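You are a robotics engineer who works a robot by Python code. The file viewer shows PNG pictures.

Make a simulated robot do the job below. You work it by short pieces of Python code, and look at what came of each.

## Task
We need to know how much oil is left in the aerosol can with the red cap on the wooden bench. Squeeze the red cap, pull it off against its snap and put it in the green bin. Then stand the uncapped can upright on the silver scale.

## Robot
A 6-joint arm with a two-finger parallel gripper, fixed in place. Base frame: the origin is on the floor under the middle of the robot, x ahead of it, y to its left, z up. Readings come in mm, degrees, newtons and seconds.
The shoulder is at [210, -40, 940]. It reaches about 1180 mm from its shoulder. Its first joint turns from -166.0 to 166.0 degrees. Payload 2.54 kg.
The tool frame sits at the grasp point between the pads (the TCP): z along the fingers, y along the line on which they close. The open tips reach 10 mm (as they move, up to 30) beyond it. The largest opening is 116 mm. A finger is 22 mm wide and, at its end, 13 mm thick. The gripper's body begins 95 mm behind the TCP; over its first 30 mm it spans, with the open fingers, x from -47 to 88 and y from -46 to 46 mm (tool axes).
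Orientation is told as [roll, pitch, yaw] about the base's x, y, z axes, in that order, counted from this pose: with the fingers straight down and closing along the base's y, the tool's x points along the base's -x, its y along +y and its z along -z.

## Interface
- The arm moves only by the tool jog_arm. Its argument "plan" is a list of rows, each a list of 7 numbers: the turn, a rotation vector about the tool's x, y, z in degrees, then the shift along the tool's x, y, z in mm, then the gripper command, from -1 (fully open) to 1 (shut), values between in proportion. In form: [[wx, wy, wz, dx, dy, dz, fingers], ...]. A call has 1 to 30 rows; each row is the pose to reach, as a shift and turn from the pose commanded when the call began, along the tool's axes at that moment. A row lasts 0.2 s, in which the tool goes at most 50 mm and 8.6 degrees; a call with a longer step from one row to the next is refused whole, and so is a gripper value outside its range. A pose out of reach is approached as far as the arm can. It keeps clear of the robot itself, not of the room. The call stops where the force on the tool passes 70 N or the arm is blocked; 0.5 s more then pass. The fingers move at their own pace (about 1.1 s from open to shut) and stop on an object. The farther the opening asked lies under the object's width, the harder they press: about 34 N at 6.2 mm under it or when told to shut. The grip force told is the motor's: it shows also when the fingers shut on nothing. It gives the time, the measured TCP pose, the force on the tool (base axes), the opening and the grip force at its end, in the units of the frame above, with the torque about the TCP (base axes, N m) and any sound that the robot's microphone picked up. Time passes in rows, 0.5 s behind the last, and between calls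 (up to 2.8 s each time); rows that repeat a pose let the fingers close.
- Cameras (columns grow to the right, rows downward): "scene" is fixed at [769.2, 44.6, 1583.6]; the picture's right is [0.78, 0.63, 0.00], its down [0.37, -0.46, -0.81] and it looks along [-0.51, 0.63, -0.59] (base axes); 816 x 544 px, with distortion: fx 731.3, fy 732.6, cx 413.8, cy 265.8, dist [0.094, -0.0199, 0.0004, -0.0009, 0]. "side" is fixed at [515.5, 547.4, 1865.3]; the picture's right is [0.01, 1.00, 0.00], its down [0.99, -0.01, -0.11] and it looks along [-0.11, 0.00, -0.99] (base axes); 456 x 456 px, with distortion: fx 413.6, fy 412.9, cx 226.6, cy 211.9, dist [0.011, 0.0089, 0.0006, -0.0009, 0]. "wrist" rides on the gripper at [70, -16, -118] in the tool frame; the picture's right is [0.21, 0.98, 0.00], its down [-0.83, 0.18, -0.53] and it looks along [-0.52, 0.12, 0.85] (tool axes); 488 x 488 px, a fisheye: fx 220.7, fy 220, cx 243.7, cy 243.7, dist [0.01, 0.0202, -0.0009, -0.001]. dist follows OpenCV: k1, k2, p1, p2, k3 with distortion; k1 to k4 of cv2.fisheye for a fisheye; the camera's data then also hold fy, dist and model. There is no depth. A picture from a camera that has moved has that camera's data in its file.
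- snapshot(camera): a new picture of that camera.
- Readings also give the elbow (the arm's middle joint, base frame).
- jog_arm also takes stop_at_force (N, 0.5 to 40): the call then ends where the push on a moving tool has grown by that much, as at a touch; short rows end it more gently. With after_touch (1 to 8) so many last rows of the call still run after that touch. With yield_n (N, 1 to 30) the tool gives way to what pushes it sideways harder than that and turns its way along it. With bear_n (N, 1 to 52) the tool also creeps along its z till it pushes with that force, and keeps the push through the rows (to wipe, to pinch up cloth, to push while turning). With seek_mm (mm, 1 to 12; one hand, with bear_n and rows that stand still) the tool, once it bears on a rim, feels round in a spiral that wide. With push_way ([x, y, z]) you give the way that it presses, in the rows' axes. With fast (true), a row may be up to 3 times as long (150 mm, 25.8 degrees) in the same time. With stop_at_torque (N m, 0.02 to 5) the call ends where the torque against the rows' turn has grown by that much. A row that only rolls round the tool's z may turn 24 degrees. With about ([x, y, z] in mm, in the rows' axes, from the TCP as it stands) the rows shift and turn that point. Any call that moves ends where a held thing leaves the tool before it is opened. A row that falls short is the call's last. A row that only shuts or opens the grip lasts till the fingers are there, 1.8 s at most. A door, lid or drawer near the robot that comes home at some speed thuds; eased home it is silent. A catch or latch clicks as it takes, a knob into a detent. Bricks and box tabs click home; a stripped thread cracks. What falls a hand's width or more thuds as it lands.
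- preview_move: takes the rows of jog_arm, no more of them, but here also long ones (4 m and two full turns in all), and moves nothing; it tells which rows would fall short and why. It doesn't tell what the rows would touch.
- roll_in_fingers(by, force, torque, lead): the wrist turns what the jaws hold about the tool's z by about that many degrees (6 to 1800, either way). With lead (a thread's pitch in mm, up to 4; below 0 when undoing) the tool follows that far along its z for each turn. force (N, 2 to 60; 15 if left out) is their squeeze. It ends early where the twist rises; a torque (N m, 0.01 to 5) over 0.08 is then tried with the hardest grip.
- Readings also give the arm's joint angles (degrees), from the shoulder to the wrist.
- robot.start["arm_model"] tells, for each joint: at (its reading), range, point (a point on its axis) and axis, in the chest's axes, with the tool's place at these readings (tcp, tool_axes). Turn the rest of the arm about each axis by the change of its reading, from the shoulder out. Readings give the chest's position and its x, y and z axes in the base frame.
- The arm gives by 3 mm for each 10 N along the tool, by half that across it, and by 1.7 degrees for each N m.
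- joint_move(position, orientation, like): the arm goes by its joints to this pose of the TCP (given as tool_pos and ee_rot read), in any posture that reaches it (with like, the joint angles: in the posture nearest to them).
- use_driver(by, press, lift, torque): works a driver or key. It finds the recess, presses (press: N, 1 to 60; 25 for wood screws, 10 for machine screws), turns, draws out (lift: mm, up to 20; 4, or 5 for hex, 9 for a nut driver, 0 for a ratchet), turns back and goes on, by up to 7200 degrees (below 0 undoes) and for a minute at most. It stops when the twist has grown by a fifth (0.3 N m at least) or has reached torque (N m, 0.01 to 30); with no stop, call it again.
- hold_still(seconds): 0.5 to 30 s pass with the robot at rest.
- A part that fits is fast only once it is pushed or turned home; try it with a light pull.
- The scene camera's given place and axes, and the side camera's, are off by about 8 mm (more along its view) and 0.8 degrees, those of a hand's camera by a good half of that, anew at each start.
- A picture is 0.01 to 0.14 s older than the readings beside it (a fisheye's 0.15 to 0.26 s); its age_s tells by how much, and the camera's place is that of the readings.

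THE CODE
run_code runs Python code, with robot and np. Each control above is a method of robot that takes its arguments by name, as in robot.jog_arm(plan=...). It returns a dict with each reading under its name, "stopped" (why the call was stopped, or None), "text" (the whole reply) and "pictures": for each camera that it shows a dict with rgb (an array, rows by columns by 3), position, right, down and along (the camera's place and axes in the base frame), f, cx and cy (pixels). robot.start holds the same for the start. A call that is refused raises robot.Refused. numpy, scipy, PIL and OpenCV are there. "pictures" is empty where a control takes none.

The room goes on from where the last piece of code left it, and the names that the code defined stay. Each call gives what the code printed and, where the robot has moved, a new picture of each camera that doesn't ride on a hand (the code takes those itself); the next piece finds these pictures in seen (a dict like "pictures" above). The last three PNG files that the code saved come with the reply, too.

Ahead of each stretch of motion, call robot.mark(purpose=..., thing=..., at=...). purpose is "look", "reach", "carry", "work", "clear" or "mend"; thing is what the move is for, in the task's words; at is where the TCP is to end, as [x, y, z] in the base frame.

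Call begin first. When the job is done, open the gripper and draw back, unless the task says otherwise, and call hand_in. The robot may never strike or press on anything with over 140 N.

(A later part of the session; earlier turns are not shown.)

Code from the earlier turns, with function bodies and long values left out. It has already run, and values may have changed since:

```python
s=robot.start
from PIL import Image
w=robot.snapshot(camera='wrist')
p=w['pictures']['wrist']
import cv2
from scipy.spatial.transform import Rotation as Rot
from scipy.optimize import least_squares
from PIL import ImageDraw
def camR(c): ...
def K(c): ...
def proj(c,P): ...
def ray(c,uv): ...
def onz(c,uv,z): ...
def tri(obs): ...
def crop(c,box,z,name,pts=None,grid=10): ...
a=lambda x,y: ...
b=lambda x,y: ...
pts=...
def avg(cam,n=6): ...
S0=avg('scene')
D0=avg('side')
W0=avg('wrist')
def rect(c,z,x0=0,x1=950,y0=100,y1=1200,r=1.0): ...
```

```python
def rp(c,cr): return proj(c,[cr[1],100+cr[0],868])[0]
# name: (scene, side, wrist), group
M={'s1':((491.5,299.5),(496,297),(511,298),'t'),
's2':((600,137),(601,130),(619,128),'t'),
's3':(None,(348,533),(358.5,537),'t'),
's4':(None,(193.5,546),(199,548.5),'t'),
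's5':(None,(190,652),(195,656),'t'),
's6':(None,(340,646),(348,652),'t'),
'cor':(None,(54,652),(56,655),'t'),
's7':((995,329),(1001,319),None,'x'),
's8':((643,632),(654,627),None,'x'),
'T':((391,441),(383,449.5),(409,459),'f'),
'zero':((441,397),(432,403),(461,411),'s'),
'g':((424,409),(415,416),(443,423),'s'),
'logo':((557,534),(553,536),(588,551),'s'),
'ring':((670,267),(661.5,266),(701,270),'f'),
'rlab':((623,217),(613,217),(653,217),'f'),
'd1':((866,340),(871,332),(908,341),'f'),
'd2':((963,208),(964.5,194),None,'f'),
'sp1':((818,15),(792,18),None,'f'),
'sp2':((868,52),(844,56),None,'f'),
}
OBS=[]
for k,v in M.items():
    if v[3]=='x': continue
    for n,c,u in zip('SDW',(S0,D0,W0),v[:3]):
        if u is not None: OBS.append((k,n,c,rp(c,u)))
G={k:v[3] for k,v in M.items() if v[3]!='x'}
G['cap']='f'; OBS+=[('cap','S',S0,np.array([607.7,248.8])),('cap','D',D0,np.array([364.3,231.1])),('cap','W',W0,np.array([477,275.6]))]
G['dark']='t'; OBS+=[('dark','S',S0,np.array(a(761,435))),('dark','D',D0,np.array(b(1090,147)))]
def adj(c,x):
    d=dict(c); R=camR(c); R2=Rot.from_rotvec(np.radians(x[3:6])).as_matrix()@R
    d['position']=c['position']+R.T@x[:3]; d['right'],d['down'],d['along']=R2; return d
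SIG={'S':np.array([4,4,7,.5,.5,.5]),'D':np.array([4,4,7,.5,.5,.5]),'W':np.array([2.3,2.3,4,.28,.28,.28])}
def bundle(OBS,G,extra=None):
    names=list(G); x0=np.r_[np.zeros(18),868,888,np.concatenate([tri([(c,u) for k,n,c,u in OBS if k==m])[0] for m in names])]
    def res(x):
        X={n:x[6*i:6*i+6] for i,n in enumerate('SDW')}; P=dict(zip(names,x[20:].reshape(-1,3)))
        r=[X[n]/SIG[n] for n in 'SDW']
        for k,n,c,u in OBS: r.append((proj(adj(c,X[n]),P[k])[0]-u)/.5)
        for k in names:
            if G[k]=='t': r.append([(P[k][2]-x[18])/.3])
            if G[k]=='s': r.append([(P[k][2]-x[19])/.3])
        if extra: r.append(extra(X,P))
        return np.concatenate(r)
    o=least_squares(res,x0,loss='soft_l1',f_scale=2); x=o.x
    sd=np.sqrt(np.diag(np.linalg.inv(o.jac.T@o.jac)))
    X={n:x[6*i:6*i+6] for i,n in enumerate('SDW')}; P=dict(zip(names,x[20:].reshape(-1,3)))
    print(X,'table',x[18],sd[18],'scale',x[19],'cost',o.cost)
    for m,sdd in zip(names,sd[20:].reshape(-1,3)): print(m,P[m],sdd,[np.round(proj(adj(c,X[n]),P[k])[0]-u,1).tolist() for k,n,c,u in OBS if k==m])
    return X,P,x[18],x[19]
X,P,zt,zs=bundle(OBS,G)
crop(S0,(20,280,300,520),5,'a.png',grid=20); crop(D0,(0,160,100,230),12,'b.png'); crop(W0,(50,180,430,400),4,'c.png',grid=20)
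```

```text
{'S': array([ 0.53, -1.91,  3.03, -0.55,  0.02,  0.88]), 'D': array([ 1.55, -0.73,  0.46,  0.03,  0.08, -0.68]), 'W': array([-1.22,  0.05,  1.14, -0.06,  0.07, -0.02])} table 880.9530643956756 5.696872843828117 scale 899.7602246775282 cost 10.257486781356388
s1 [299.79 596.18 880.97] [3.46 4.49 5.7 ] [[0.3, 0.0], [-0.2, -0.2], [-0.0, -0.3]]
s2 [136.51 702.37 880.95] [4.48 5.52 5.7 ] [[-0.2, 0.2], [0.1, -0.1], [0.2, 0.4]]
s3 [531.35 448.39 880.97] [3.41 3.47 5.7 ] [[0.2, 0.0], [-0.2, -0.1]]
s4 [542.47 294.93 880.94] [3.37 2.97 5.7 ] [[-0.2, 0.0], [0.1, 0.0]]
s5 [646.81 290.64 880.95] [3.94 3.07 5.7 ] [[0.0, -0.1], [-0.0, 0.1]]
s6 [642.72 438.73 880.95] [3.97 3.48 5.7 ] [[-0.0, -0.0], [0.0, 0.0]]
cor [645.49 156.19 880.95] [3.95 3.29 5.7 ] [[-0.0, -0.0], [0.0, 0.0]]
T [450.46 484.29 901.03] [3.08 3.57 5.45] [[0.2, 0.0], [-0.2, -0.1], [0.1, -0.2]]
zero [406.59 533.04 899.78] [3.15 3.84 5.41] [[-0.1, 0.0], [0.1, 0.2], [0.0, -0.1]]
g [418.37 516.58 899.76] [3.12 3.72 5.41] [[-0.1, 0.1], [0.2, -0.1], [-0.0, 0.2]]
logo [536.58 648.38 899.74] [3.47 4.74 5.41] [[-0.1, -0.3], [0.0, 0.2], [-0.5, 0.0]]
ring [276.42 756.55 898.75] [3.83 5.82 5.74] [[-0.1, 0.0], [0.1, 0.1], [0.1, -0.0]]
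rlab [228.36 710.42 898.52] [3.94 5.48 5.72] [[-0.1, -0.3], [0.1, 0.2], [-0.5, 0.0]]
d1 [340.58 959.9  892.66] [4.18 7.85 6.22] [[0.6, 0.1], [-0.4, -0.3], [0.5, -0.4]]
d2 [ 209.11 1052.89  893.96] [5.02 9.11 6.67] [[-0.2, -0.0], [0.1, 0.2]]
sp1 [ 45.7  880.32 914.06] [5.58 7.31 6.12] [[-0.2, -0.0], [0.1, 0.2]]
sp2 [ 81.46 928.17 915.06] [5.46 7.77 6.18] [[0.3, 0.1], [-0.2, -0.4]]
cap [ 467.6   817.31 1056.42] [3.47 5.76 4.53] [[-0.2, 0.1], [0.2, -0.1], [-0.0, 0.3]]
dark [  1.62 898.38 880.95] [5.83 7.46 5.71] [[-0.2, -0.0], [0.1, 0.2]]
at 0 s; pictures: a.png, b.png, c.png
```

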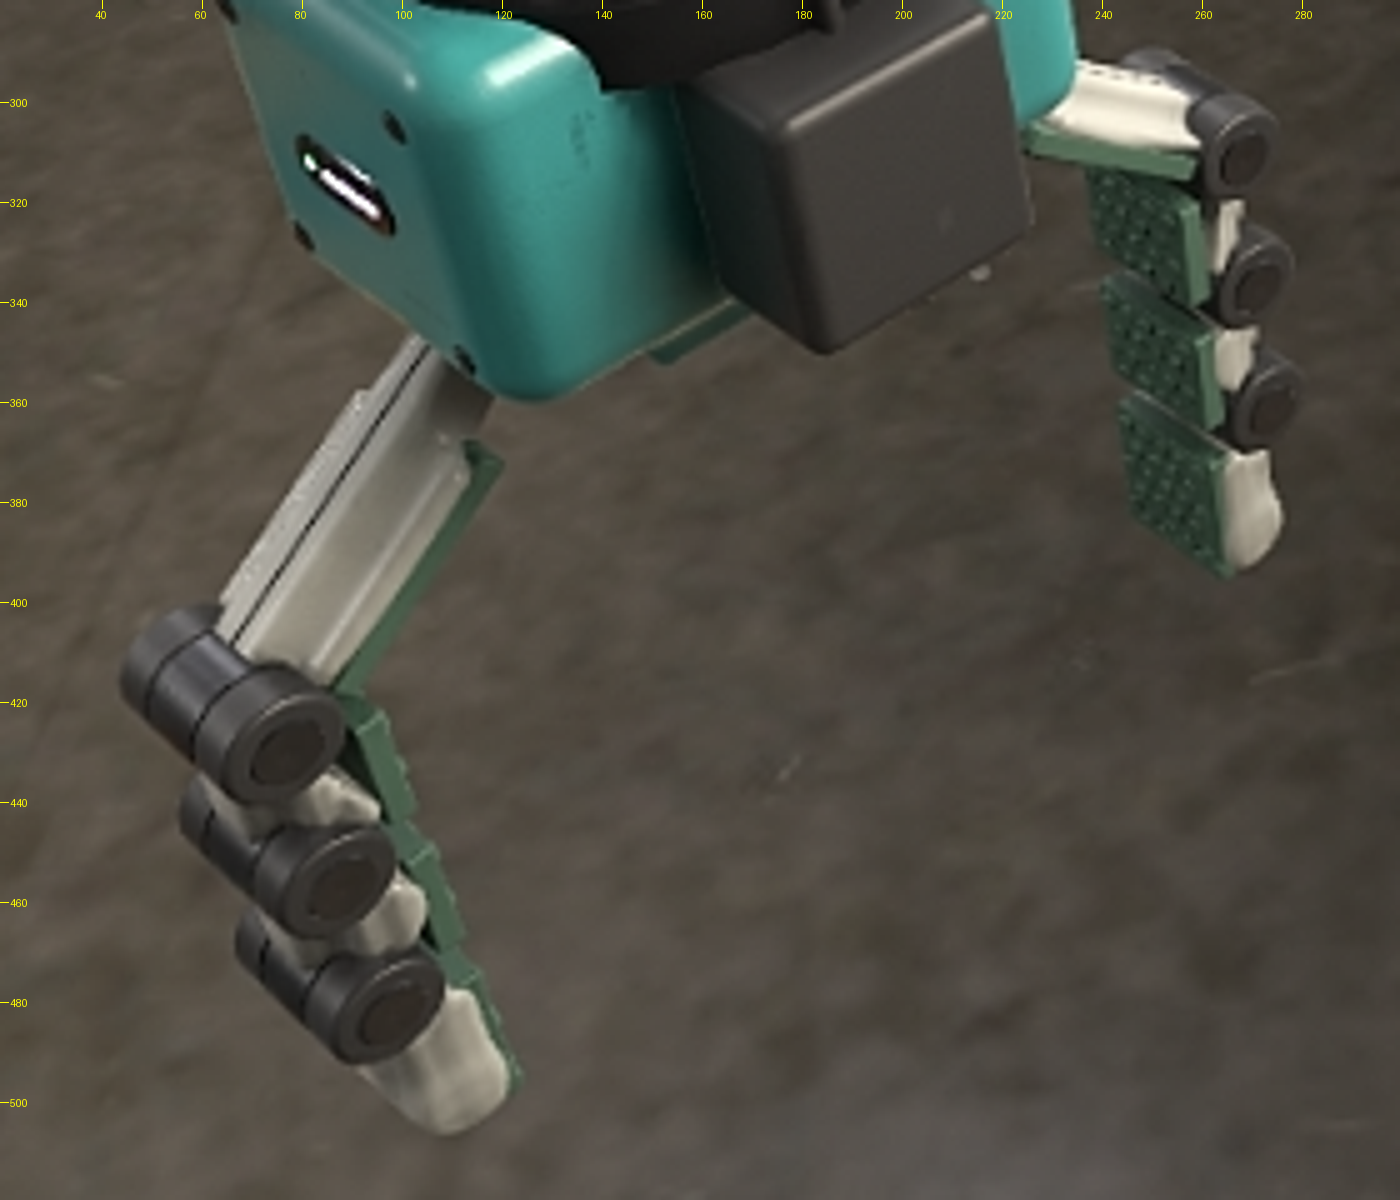

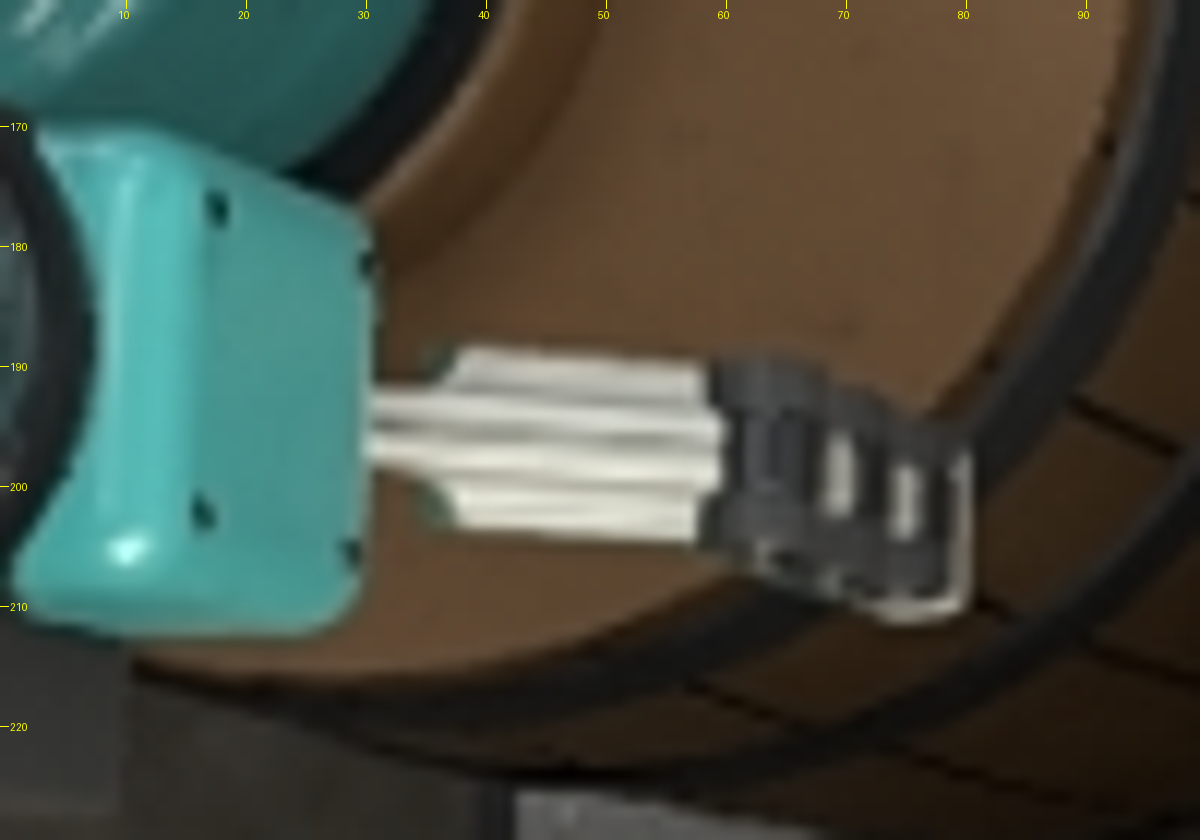

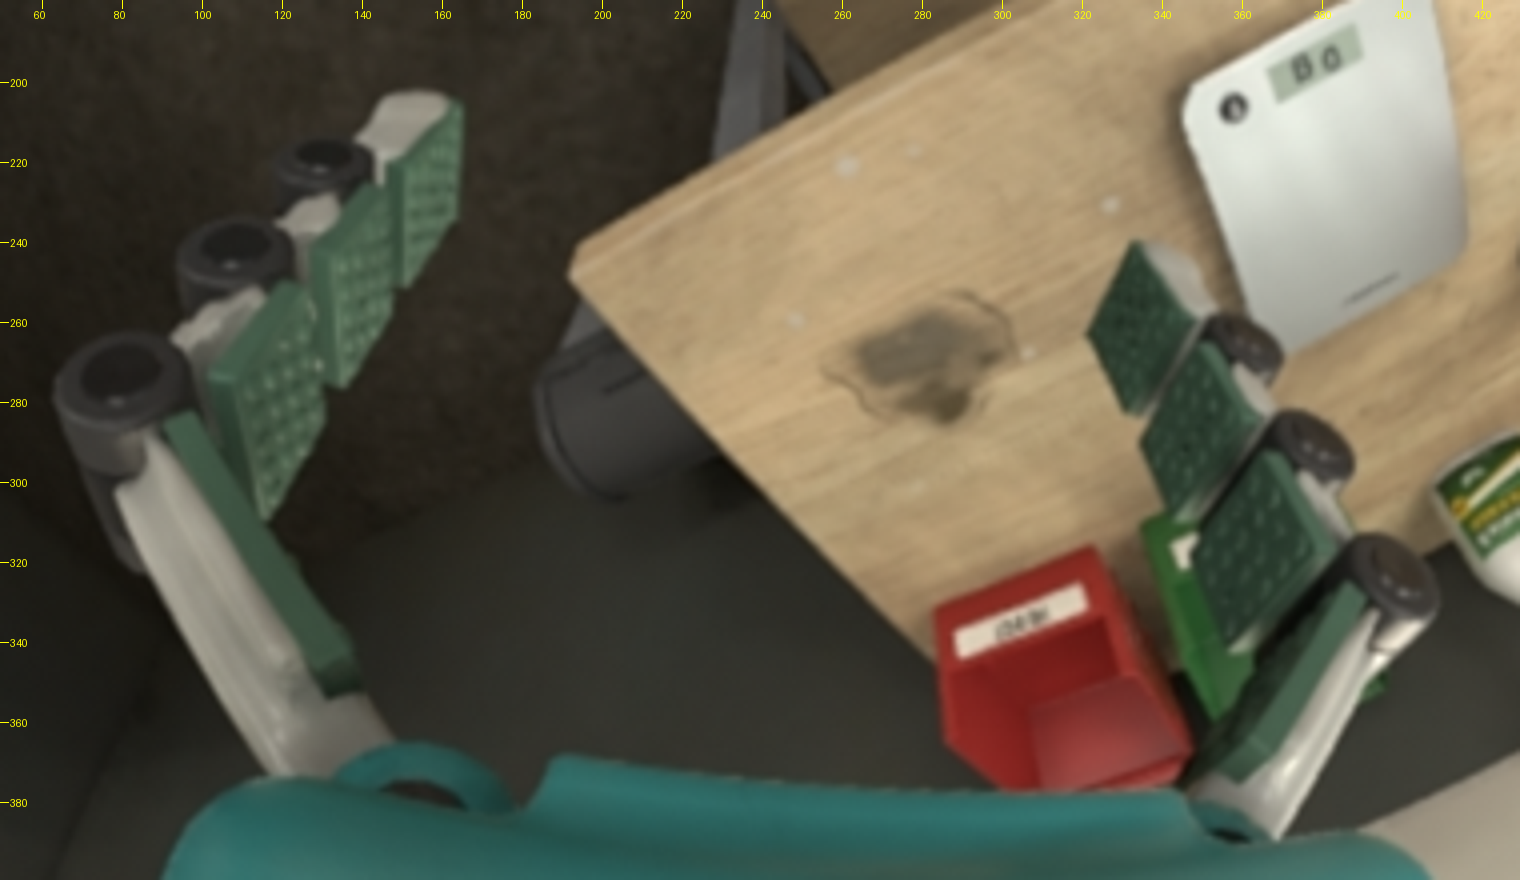

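```python
R_DOWN=np.diag([-1.,1,-1])
def Rof(rpy): return Rot.from_euler('xyz',rpy,degrees=True).as_matrix()@R_DOWN
def rpyof(R): return Rot.from_matrix(R@R_DOWN.T).as_euler('xyz',degrees=True)
T0=np.array(s['tool_pos']); Rt0=Rof(s['ee_rot'])
tips=[('S',S0,(1,1),(245,381)),('S',S0,(-1,1),(265,395)),('S',S0,(-1,-1),(124,496)),
('W',W0,(1,1),(333,239.5)),('W',W0,(-1,1),(321,263)),('W',W0,(1,-1),(165.3,206)),('W',W0,(-1,-1),(163.5,233.5))]
for n,c,sg,u in tips:
    Pw=T0+Rt0@np.array([11*sg[0],57.9*sg[1],10]); print(n,sg,proj(c,Pw)[0]-u,proj(adj(c,X[n]),Pw)[0]-u)
for sg in [(1,1),(-1,1),(-1,-1)]:
    q,e=tri([(adj(c,X[n]),u) for n,c,g,u in tips if g==sg]); print(sg,Rt0.T@(q-T0),e)
def extra(X,P):
    return np.concatenate([(proj(adj(c,X[n]),T0+Rt0@np.array([11*sg[0],57.9*sg[1],10]))[0]-u)/1.5 for n,c,sg,u in tips])
X,P,zt,zs=bundle(OBS,G,extra)
```

```text
S (1, 1) [ 1.13 -3.7 ] [-2.27  4.02]
S (-1, 1) [ 0.2  -5.13] [-3.32  3.06]
S (-1, -1) [ 7.12 -5.42] [0.19 2.55]
W (1, 1) [-6.17 -5.27] [-3.75 -5.21]
W (-1, 1) [-5.54 -3.9 ] [-3.27 -3.7 ]
W (1, -1) [-6.42 -4.43] [-5.08 -4.66]
W (-1, -1) [-5.47 -2.93] [-4.22 -2.87]
(1, 1) [ 9.65 59.79  6.01] [array([ 0.2, -0.3]), array([-0.3, -0.1])]
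(-1, 1) [-12.28  60.46   7.8 ] [array([ 0.1, -0.1]), array([-0.1, -0.1])]
(-1, -1) [-11.11 -55.82   8.47] [array([ 2.7, -1. ]), array([-2.1, -1.1])]
{'S': array([ 0.67,  0.51,  5.44, -0.51,  0.23,  0.82]), 'D': array([ 1.32, -1.42,  3.42, -0.01,  0.29, -0.6 ]), 'W': array([-3.8 , -2.66,  0.78, -0.04,  0.16,  0.06])} table 879.1928173901102 3.066082864335212 scale 898.1298354410509 cost 15.004294229585561
s1 [298.24 592.23 879.21] [2.05 3.09 3.07] [[0.3, 0.1], [-0.1, -0.2], [-0.0, -0.3]]
s2 [135.11 697.86 879.19] [3.05 4.02 3.07] [[-0.3, 0.2], [0.1, -0.1], [0.2, 0.4]]
s3 [529.81 444.74 879.21] [1.82 2.18 3.08] [[0.2, 0.0], [-0.2, -0.1]]
s4 [541.16 291.26 879.18] [1.74 1.57 3.08] [[-0.2, 0.0], [0.2, 0.0]]
s5 [645.58 287.1  879.18] [2.22 1.75 3.08] [[-0.0, -0.1], [0.0, 0.1]]
s6 [641.19 435.23 879.19] [2.27 2.24 3.08] [[-0.1, 0.0], [0.1, 0.0]]
cor [644.53 152.44 879.19] [2.24 1.8  3.08] [[-0.1, 0.0], [0.1, -0.0]]
T [448.95 480.81 899.55] [1.5  2.23 2.85] [[0.1, 0.1], [-0.1, -0.1], [0.2, -0.0]]
zero [405.05 529.4  898.15] [1.62 2.49 2.8 ] [[-0.1, 0.1], [0.2, 0.2], [0.1, -0.0]]
g [416.83 513.01 898.14] [1.58 2.38 2.8 ] [[-0.2, 0.1], [0.3, -0.1], [0.0, 0.3]]
logo [534.59 644.41 898.11] [1.99 3.29 2.81] [[-0.0, -0.3], [-0.0, 0.1], [-0.5, -0.0]]
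ring [274.72 752.13 896.78] [2.52 4.27 3.31] [[-0.1, 0.0], [0.1, 0.2], [0.1, -0.0]]
rlab [226.8  706.09 896.62] [2.62 4.01 3.28] [[-0.2, -0.3], [0.2, 0.2], [-0.5, 0.1]]
d1 [338.45 954.92 890.3 ] [2.97 5.94 3.99] [[0.7, 0.0], [-0.5, -0.3], [0.4, -0.5]]
d2 [ 206.88 1047.69  891.21] [3.81 6.99 4.51] [[-0.1, -0.0], [0.1, 0.2]]
sp1 [ 44.2  875.32 911.92] [4.17 5.58 3.86] [[-0.2, -0.0], [0.1, 0.2]]
sp2 [ 79.78 923.13 912.73] [4.12 5.95 3.97] [[0.4, 0.1], [-0.3, -0.4]]
cap [ 465.56  813.59 1053.61] [2.26 4.19 2.51] [[-0.1, -0.0], [0.1, -0.1], [-0.2, 0.1]]
dark [  0.35 892.95 879.19] [4.25 5.63 3.09] [[-0.1, -0.1], [0.1, 0.2]]
at 0 s; pictures: none, as the robot has not moved
```

```python
S1,D1,W1=adj(S0,X['S']),adj(D0,X['D']),adj(W0,X['W'])
def circ(x,y,z,r,n=60):
    t=np.linspace(0,2*np.pi,n,endpoint=False); return np.c_[x+r*np.cos(t),y+r*np.sin(t),np.full(n,z)]
cx,cy=465.3,813.3
C=np.r_[circ(cx,cy,zt,32.5),circ(cx,cy,1052,32),circ(cx,cy,1002,32.5)]
crop(S1,(545,225,655,375),8,'a.png',proj(S1,C)); crop(D1,(315,200,395,265),12,'b.png',proj(D1,C)); crop(D1,(235,320,400,456),7,'c.png')
# scale corners (side)
sc=[onz(D1,b(*u),zs) for u in [(703,548),(557,697),(755,897),(904,745)]]
print('scale',np.array(sc),np.mean(sc,0))
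print('bin front corner',tri([(S1,a(1447,913)),(D1,b(884,1005))]))
print('bin top corner',tri([(S1,a(1466,823)),(D1,b(912,1019))]))
print('bin bottom corner',tri([(S1,a(1418,993)),(D1,b(877,993))]))
print('green trigger tip',tri([(S1,a(1601,484)),(D1,b(1330,988))]))
print('orange base',onz(S1,a(1448,625),zt),'white base',onz(S1,a(1550,770),zt))
```

```text
scale [[334.95 563.7  898.13]
 [450.35 447.64 898.13]
 [606.32 597.54 898.13]
 [492.92 715.73 898.13]] [471.13 581.16 898.13]
bin front corner (array([683.57, 687.6 , 940.11]), [array([-3.1, -0.4]), array([0.6, 1.4])])
bin top corner (array([679.35, 696.08, 999.65]), [array([-0., -0.]), array([0., 0.])])
bin bottom corner (array([685.17, 692.43, 868.02]), [array([-0.7, -0.1]), array([0.1, 0.3])])
green trigger tip (array([ 650.27,  937.92, 1080.11]), [array([-0.8,  0. ]), array([0.2, 0.5])])
orange base [ 578.34 1023.34  879.19] white base [685.48 914.35 879.19]
at 0 s; pictures: a.png, b.png, c.png
```

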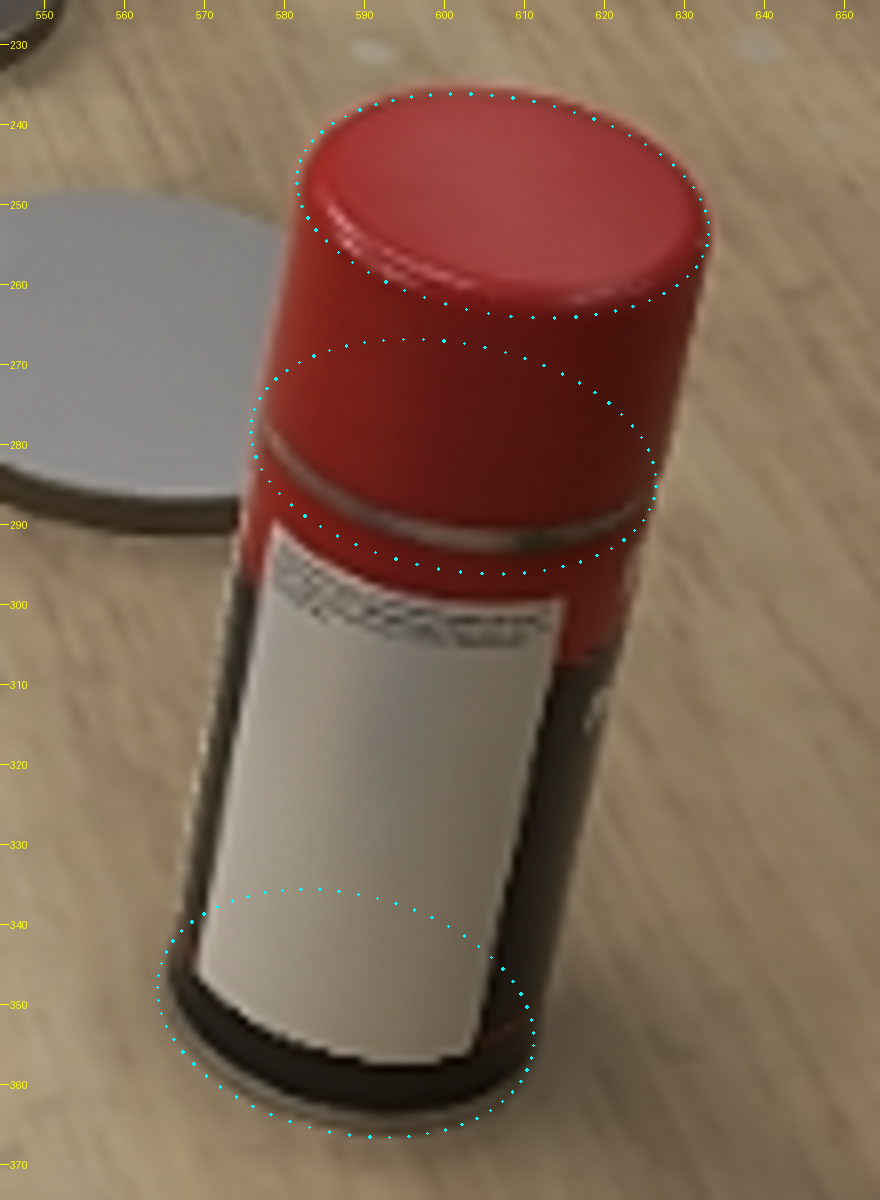

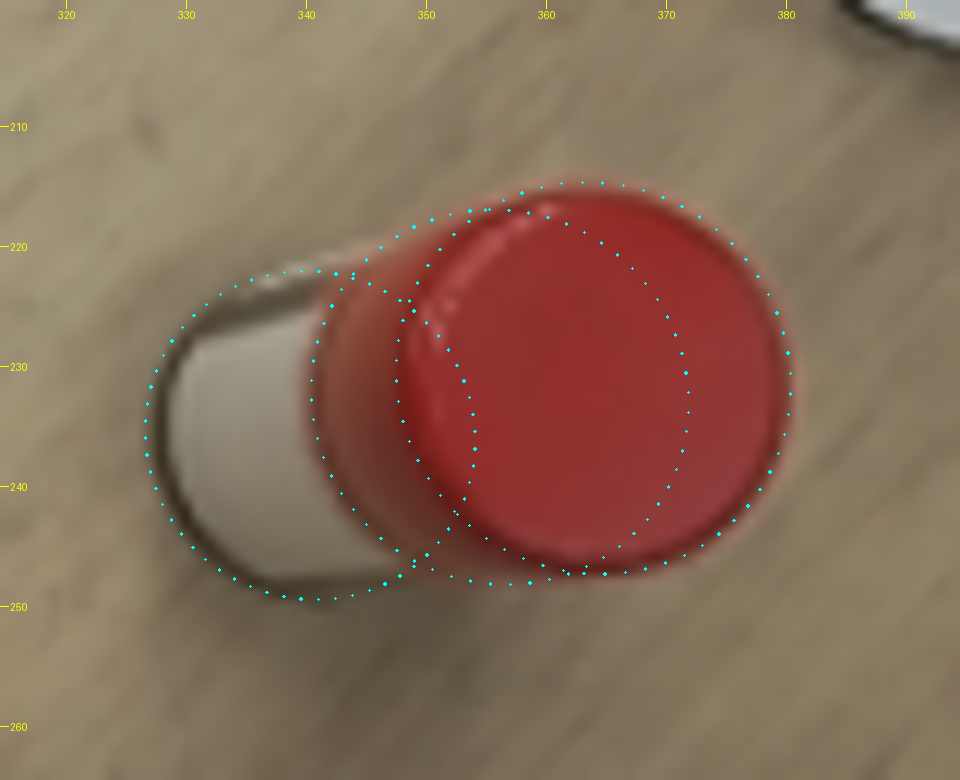

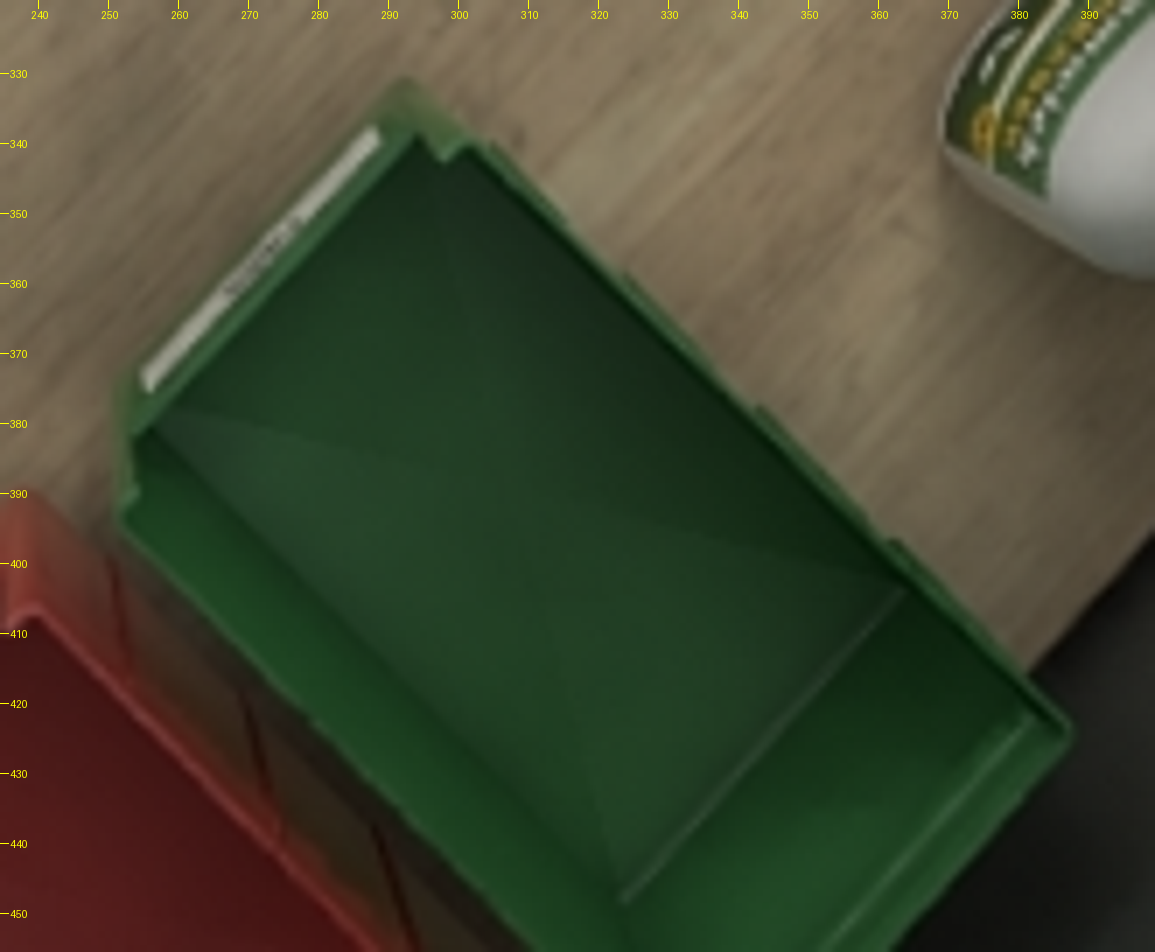

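```python
print('rim',[onz(D1,u,1000) for u in [(302,339),(251,393),(388,424),(312,456)]])
fl=[onz(D1,u,zt+3) for u in [(363.5,403.5),(323.5,448),(253,377.5)]]
print('floor',fl,(fl[0]+fl[2])/2,np.linalg.norm(fl[0]-fl[1]),np.linalg.norm(fl[2]-fl[1]), np.degrees(np.arctan2(*(fl[1]-fl[2])[[1,0]])))
print('front',onz(D1,(292,331),zt),onz(D1,(294,339),940),onz(D1,(253.5,381),940))
print('back edge',onz(D1,(381,416),zt),onz(D1,(400,395),zt))
print('spray head',onz(D1,b(1256,1085),1130),onz(D1,b(1310,1115),1150))
cmdP=T0.copy(); cmdR=Rt0.copy()
def row(Pw,Rw,g,P0=None,R0=None):
    P0=cmdP if P0 is None else P0; R0=cmdR if R0 is None else R0
    return [*map(float,np.degrees(Rot.from_matrix(R0.T@Rw).as_rotvec())),*map(float,R0.T@(np.array(Pw,float)-P0)),float(g)]
for yaw in (45,):
    R=Rof([0,0,yaw])
    r=robot.preview_move(plan=[row(q,R,-1) for q in [(465,813,1150),(465,813,1035),(465,813,1150),(815,715,1120),(815,715,915),(815,715,1120),(465,813,1120),(465,813,1000),(471,581,1050)]])
    print(r['text'])
```

```text
rim [array([ 678.56,  692.68, 1000.  ]), array([ 781.11,  586.87, 1000.  ]), array([ 843.3 ,  854.75, 1000.  ]), array([ 900.29,  702.89, 1000.  ])]
floor [array([844.17, 844.73, 882.19]), array([936.86, 750.26, 882.19]), array([784.08, 597.51, 882.19])] [814.12 721.12 882.19] 132.34879701360884 216.04672216234076 44.994480205113696
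front [683.31 690.52 879.19] [689.74 685.42 940.  ] [775.32 595.51 940.  ]
back edge [872.35 883.17 879.19] [827.94 928.9  879.19]
spray head [ 693.61  866.76 1130.  ] [ 704.9   886.23 1150.  ]
would fall short: row 1, 2, 3, 4, 5, 6, 7, 8 (row 1: the arm is stretched; short by 90.0 mm and 7.0 degrees; another posture of the arm reaches the last pose)
at 0 s; pictures: scene, side
```

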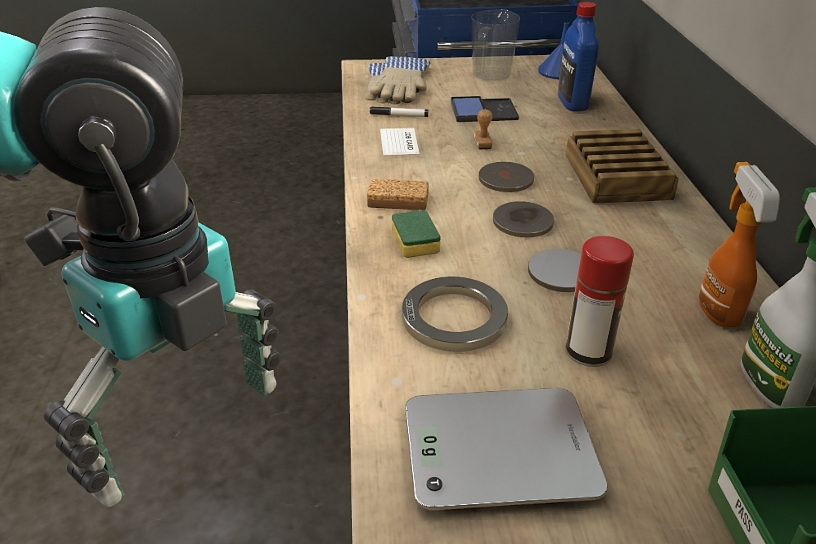

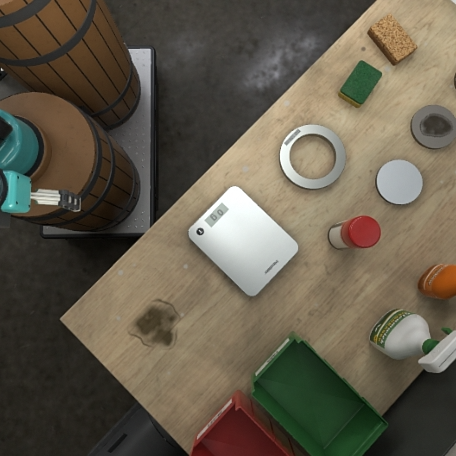

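```python
for tilt,yaw in ((22,45),(20,45),(18,45)):
    R=Rof([0,-tilt,yaw])
    r=robot.preview_move(plan=[row(q,R,-1) for q in [(445,793,1110),(460,808,1038),(460,808,1105),(720,650,1040),(790,697,1000),(805,712,910),(780,687,1020),(445,793,1110),(460,808,995),(466,576,1040)]])
    print(tilt,yaw,r['text'])
def onx(c,uv,x,T,R):
    d=R.T@ray(c,uv); o=R.T@(c['position']-T); return o+d*(x-o[0])/d[0]
for u in [(79.5,271.5),(108.5,240.5),(130,218),(398,323),(378,289),(361,264),(63,277),(409,326)]: print('W',u,onx(W1,u,13,T0,Rt0))
for u in [(268,310),(271,336.5),(273.5,361),(76,429),(87,457),(97,482.5),(275,307),(62,435)]: print('S',u,onx(S1,u,-13,T0,Rt0))
for u in [(155,383),(358,391)]: print('piv',onx(W1,u,15,T0,Rt0),onx(W1,u,20,T0,Rt0))
```

```text
22 45 every row is in reach
20 45 every row is in reach
18 45 every row is in reach
W (79.5, 271.5) [ 13.   -70.52 -63.71]
W (108.5, 240.5) [ 13.   -69.51 -40.59]
W (130, 218) [ 13.   -69.24 -17.09]
W (398, 323) [ 13.    66.72 -66.48]
W (378, 289) [ 13.    66.8  -42.76]
W (361, 264) [ 13.    65.92 -20.64]
W (63, 277) [ 13.   -75.37 -68.77]
W (409, 326) [ 13.    73.76 -68.4 ]
S (268, 310) [-13.    70.51 -65.97]
S (271, 336.5) [-13.    70.02 -41.47]
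S (273.5, 361) [-13.    69.33 -17.84]
S (76, 429) [-13.   -73.28 -67.14]
S (87, 457) [-13.   -72.8  -42.59]
S (97, 482.5) [-13.   -72.3  -18.78]
S (275, 307) [-13.    76.93 -64.77]
S (62, 435) [-13.   -81.09 -68.99]
piv [ 15.   -28.92 -97.03] [ 20.   -28.02 -98.74]
piv [ 15.    28.36 -96.65] [ 20.    24.14 -98.41]
at 0 s; pictures: scene, side
```

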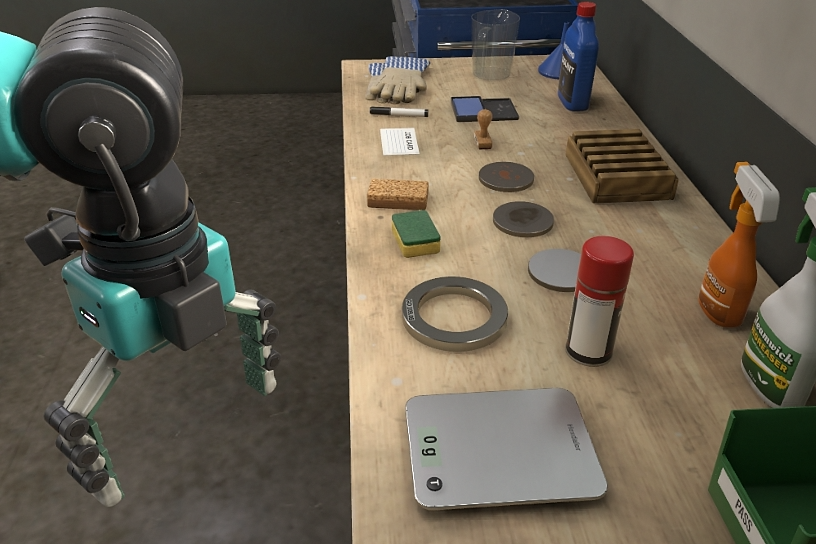

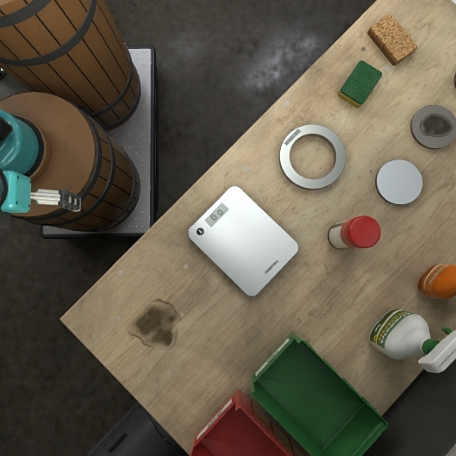

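```python
from scipy.interpolate import BSpline
from scipy.spatial.transform import Slerp
RG=Rof([0,-20,45]); ZT=RG[:,2]; YT=RG[:,1]; U=np.array([np.sqrt(.5),np.sqrt(.5),0])
gw=lambda w: float(np.clip(1-2*w/116,-1,1))
cmdG=-1.
def path(way,blend=40):
    pts=[cmdP.copy()]+[np.array(w,float) for w in way]; out=[pts[0]]
    for i in range(1,len(pts)-1):
        d0=pts[i]-pts[i-1]; d1=pts[i+1]-pts[i]; l0,l1=np.linalg.norm(d0),np.linalg.norm(d1)
        A=pts[i]-d0/l0*min(blend,l0/2); B=pts[i]+d1/l1*min(blend,l1/2)
        out+=[(1-t)**2*A+2*t*(1-t)*pts[i]+t*t*B for t in np.linspace(0,1,12)]
    out.append(pts[-1]); out=np.array(out); L=np.r_[0,np.cumsum(np.linalg.norm(np.diff(out,axis=0),axis=1)+1e-9)]
    return (lambda f: np.array([np.interp(f*L[-1],L,out[:,k]) for k in range(3)])),L[-1]
def plan_to(way,R=None,g=None,n=None,step=42,blend=40,gspan=(0,1)):
    R=cmdR if R is None else R; g=cmdG if g is None else g
    f,L=path(way,blend); ang=np.degrees(Rot.from_matrix(cmdR.T@R).magnitude())
    n=n or max(3,int(np.ceil(max(L/step,ang/7)*np.pi/2)))
    sl=Slerp([0,1],Rot.from_matrix([cmdR,R])); poses=[]
    for i in range(1,n+1):
        t=(1-np.cos(np.pi*i/n))/2; tg=np.clip((t-gspan[0])/(gspan[1]-gspan[0]),0,1)
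        poses.append((f(t),sl(min(t,1)).as_matrix(),cmdG+(g-cmdG)*tg))
    return poses
def run(poses,**kw):
    global cmdP,cmdR,cmdG,last
    last=robot.jog_arm(plan=[row(*q) for q in poses],**kw); print(last['text'])
    cmdP,cmdR,cmdG=np.array(poses[-1][0],float),poses[-1][1],poses[-1][2]
    if last['stopped']: cmdP=np.array(last['tool_pos']); print('STOPPED',last['stopped'])
    return last
CAN=np.array([465.5,813.6])
grasp=np.r_[CAN,1029]-15*ZT; pre=grasp-70*ZT
robot.mark(purpose='reach',thing='red cap',at=pre.round(1).tolist())
r=run(plan_to([pre],RG,gw(90)))
print(pre,list(r['pictures']))
W2=avg('wrist');S2=avg('scene');D2=avg('side'); T2=np.array(r['tool_pos']); Rt2=Rof(r['ee_rot']); w2=r['width']
C=np.r_[circ(*CAN,zt,31.5),circ(*CAN,1052,31.5),circ(*CAN,1010,31.5)]
crop(W2,(0,0,488,488),3,'a.png',proj(adj(W2,X['W']),C),grid=20)
crop(S2,(500,100,700,380),5,'b.png',grid=20)
```

```text
time_s: 4.8
tool_pos: [445.2, 792.2, 1107.2]
ee_rot: [0.0, -20.0, 44.9]
contact_force: [0.6, -0.3, -0.3]
torque: [0.03, -0.01, 0.01]
width: 92.1
gripper_force: 0.1
joint angles: [-77.3, 43.2, 0.0, 78.9, -11.1, 73.2, 34.1]
elbow: [276.1, 256.8, 1265.2]
joints allow a turn about the tool's z of: [130.0, -200.0]
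chest position: [210.4, 1.3, 939.0]
chest axes: [[1.0, 0.0, -0.0006], [0.0, 1.0, -0.002], [0.0006, 0.002, 1.0]]
[ 444.94  793.04 1108.87] []
at 5 s; pictures: scene, side, a.png, b.png
```

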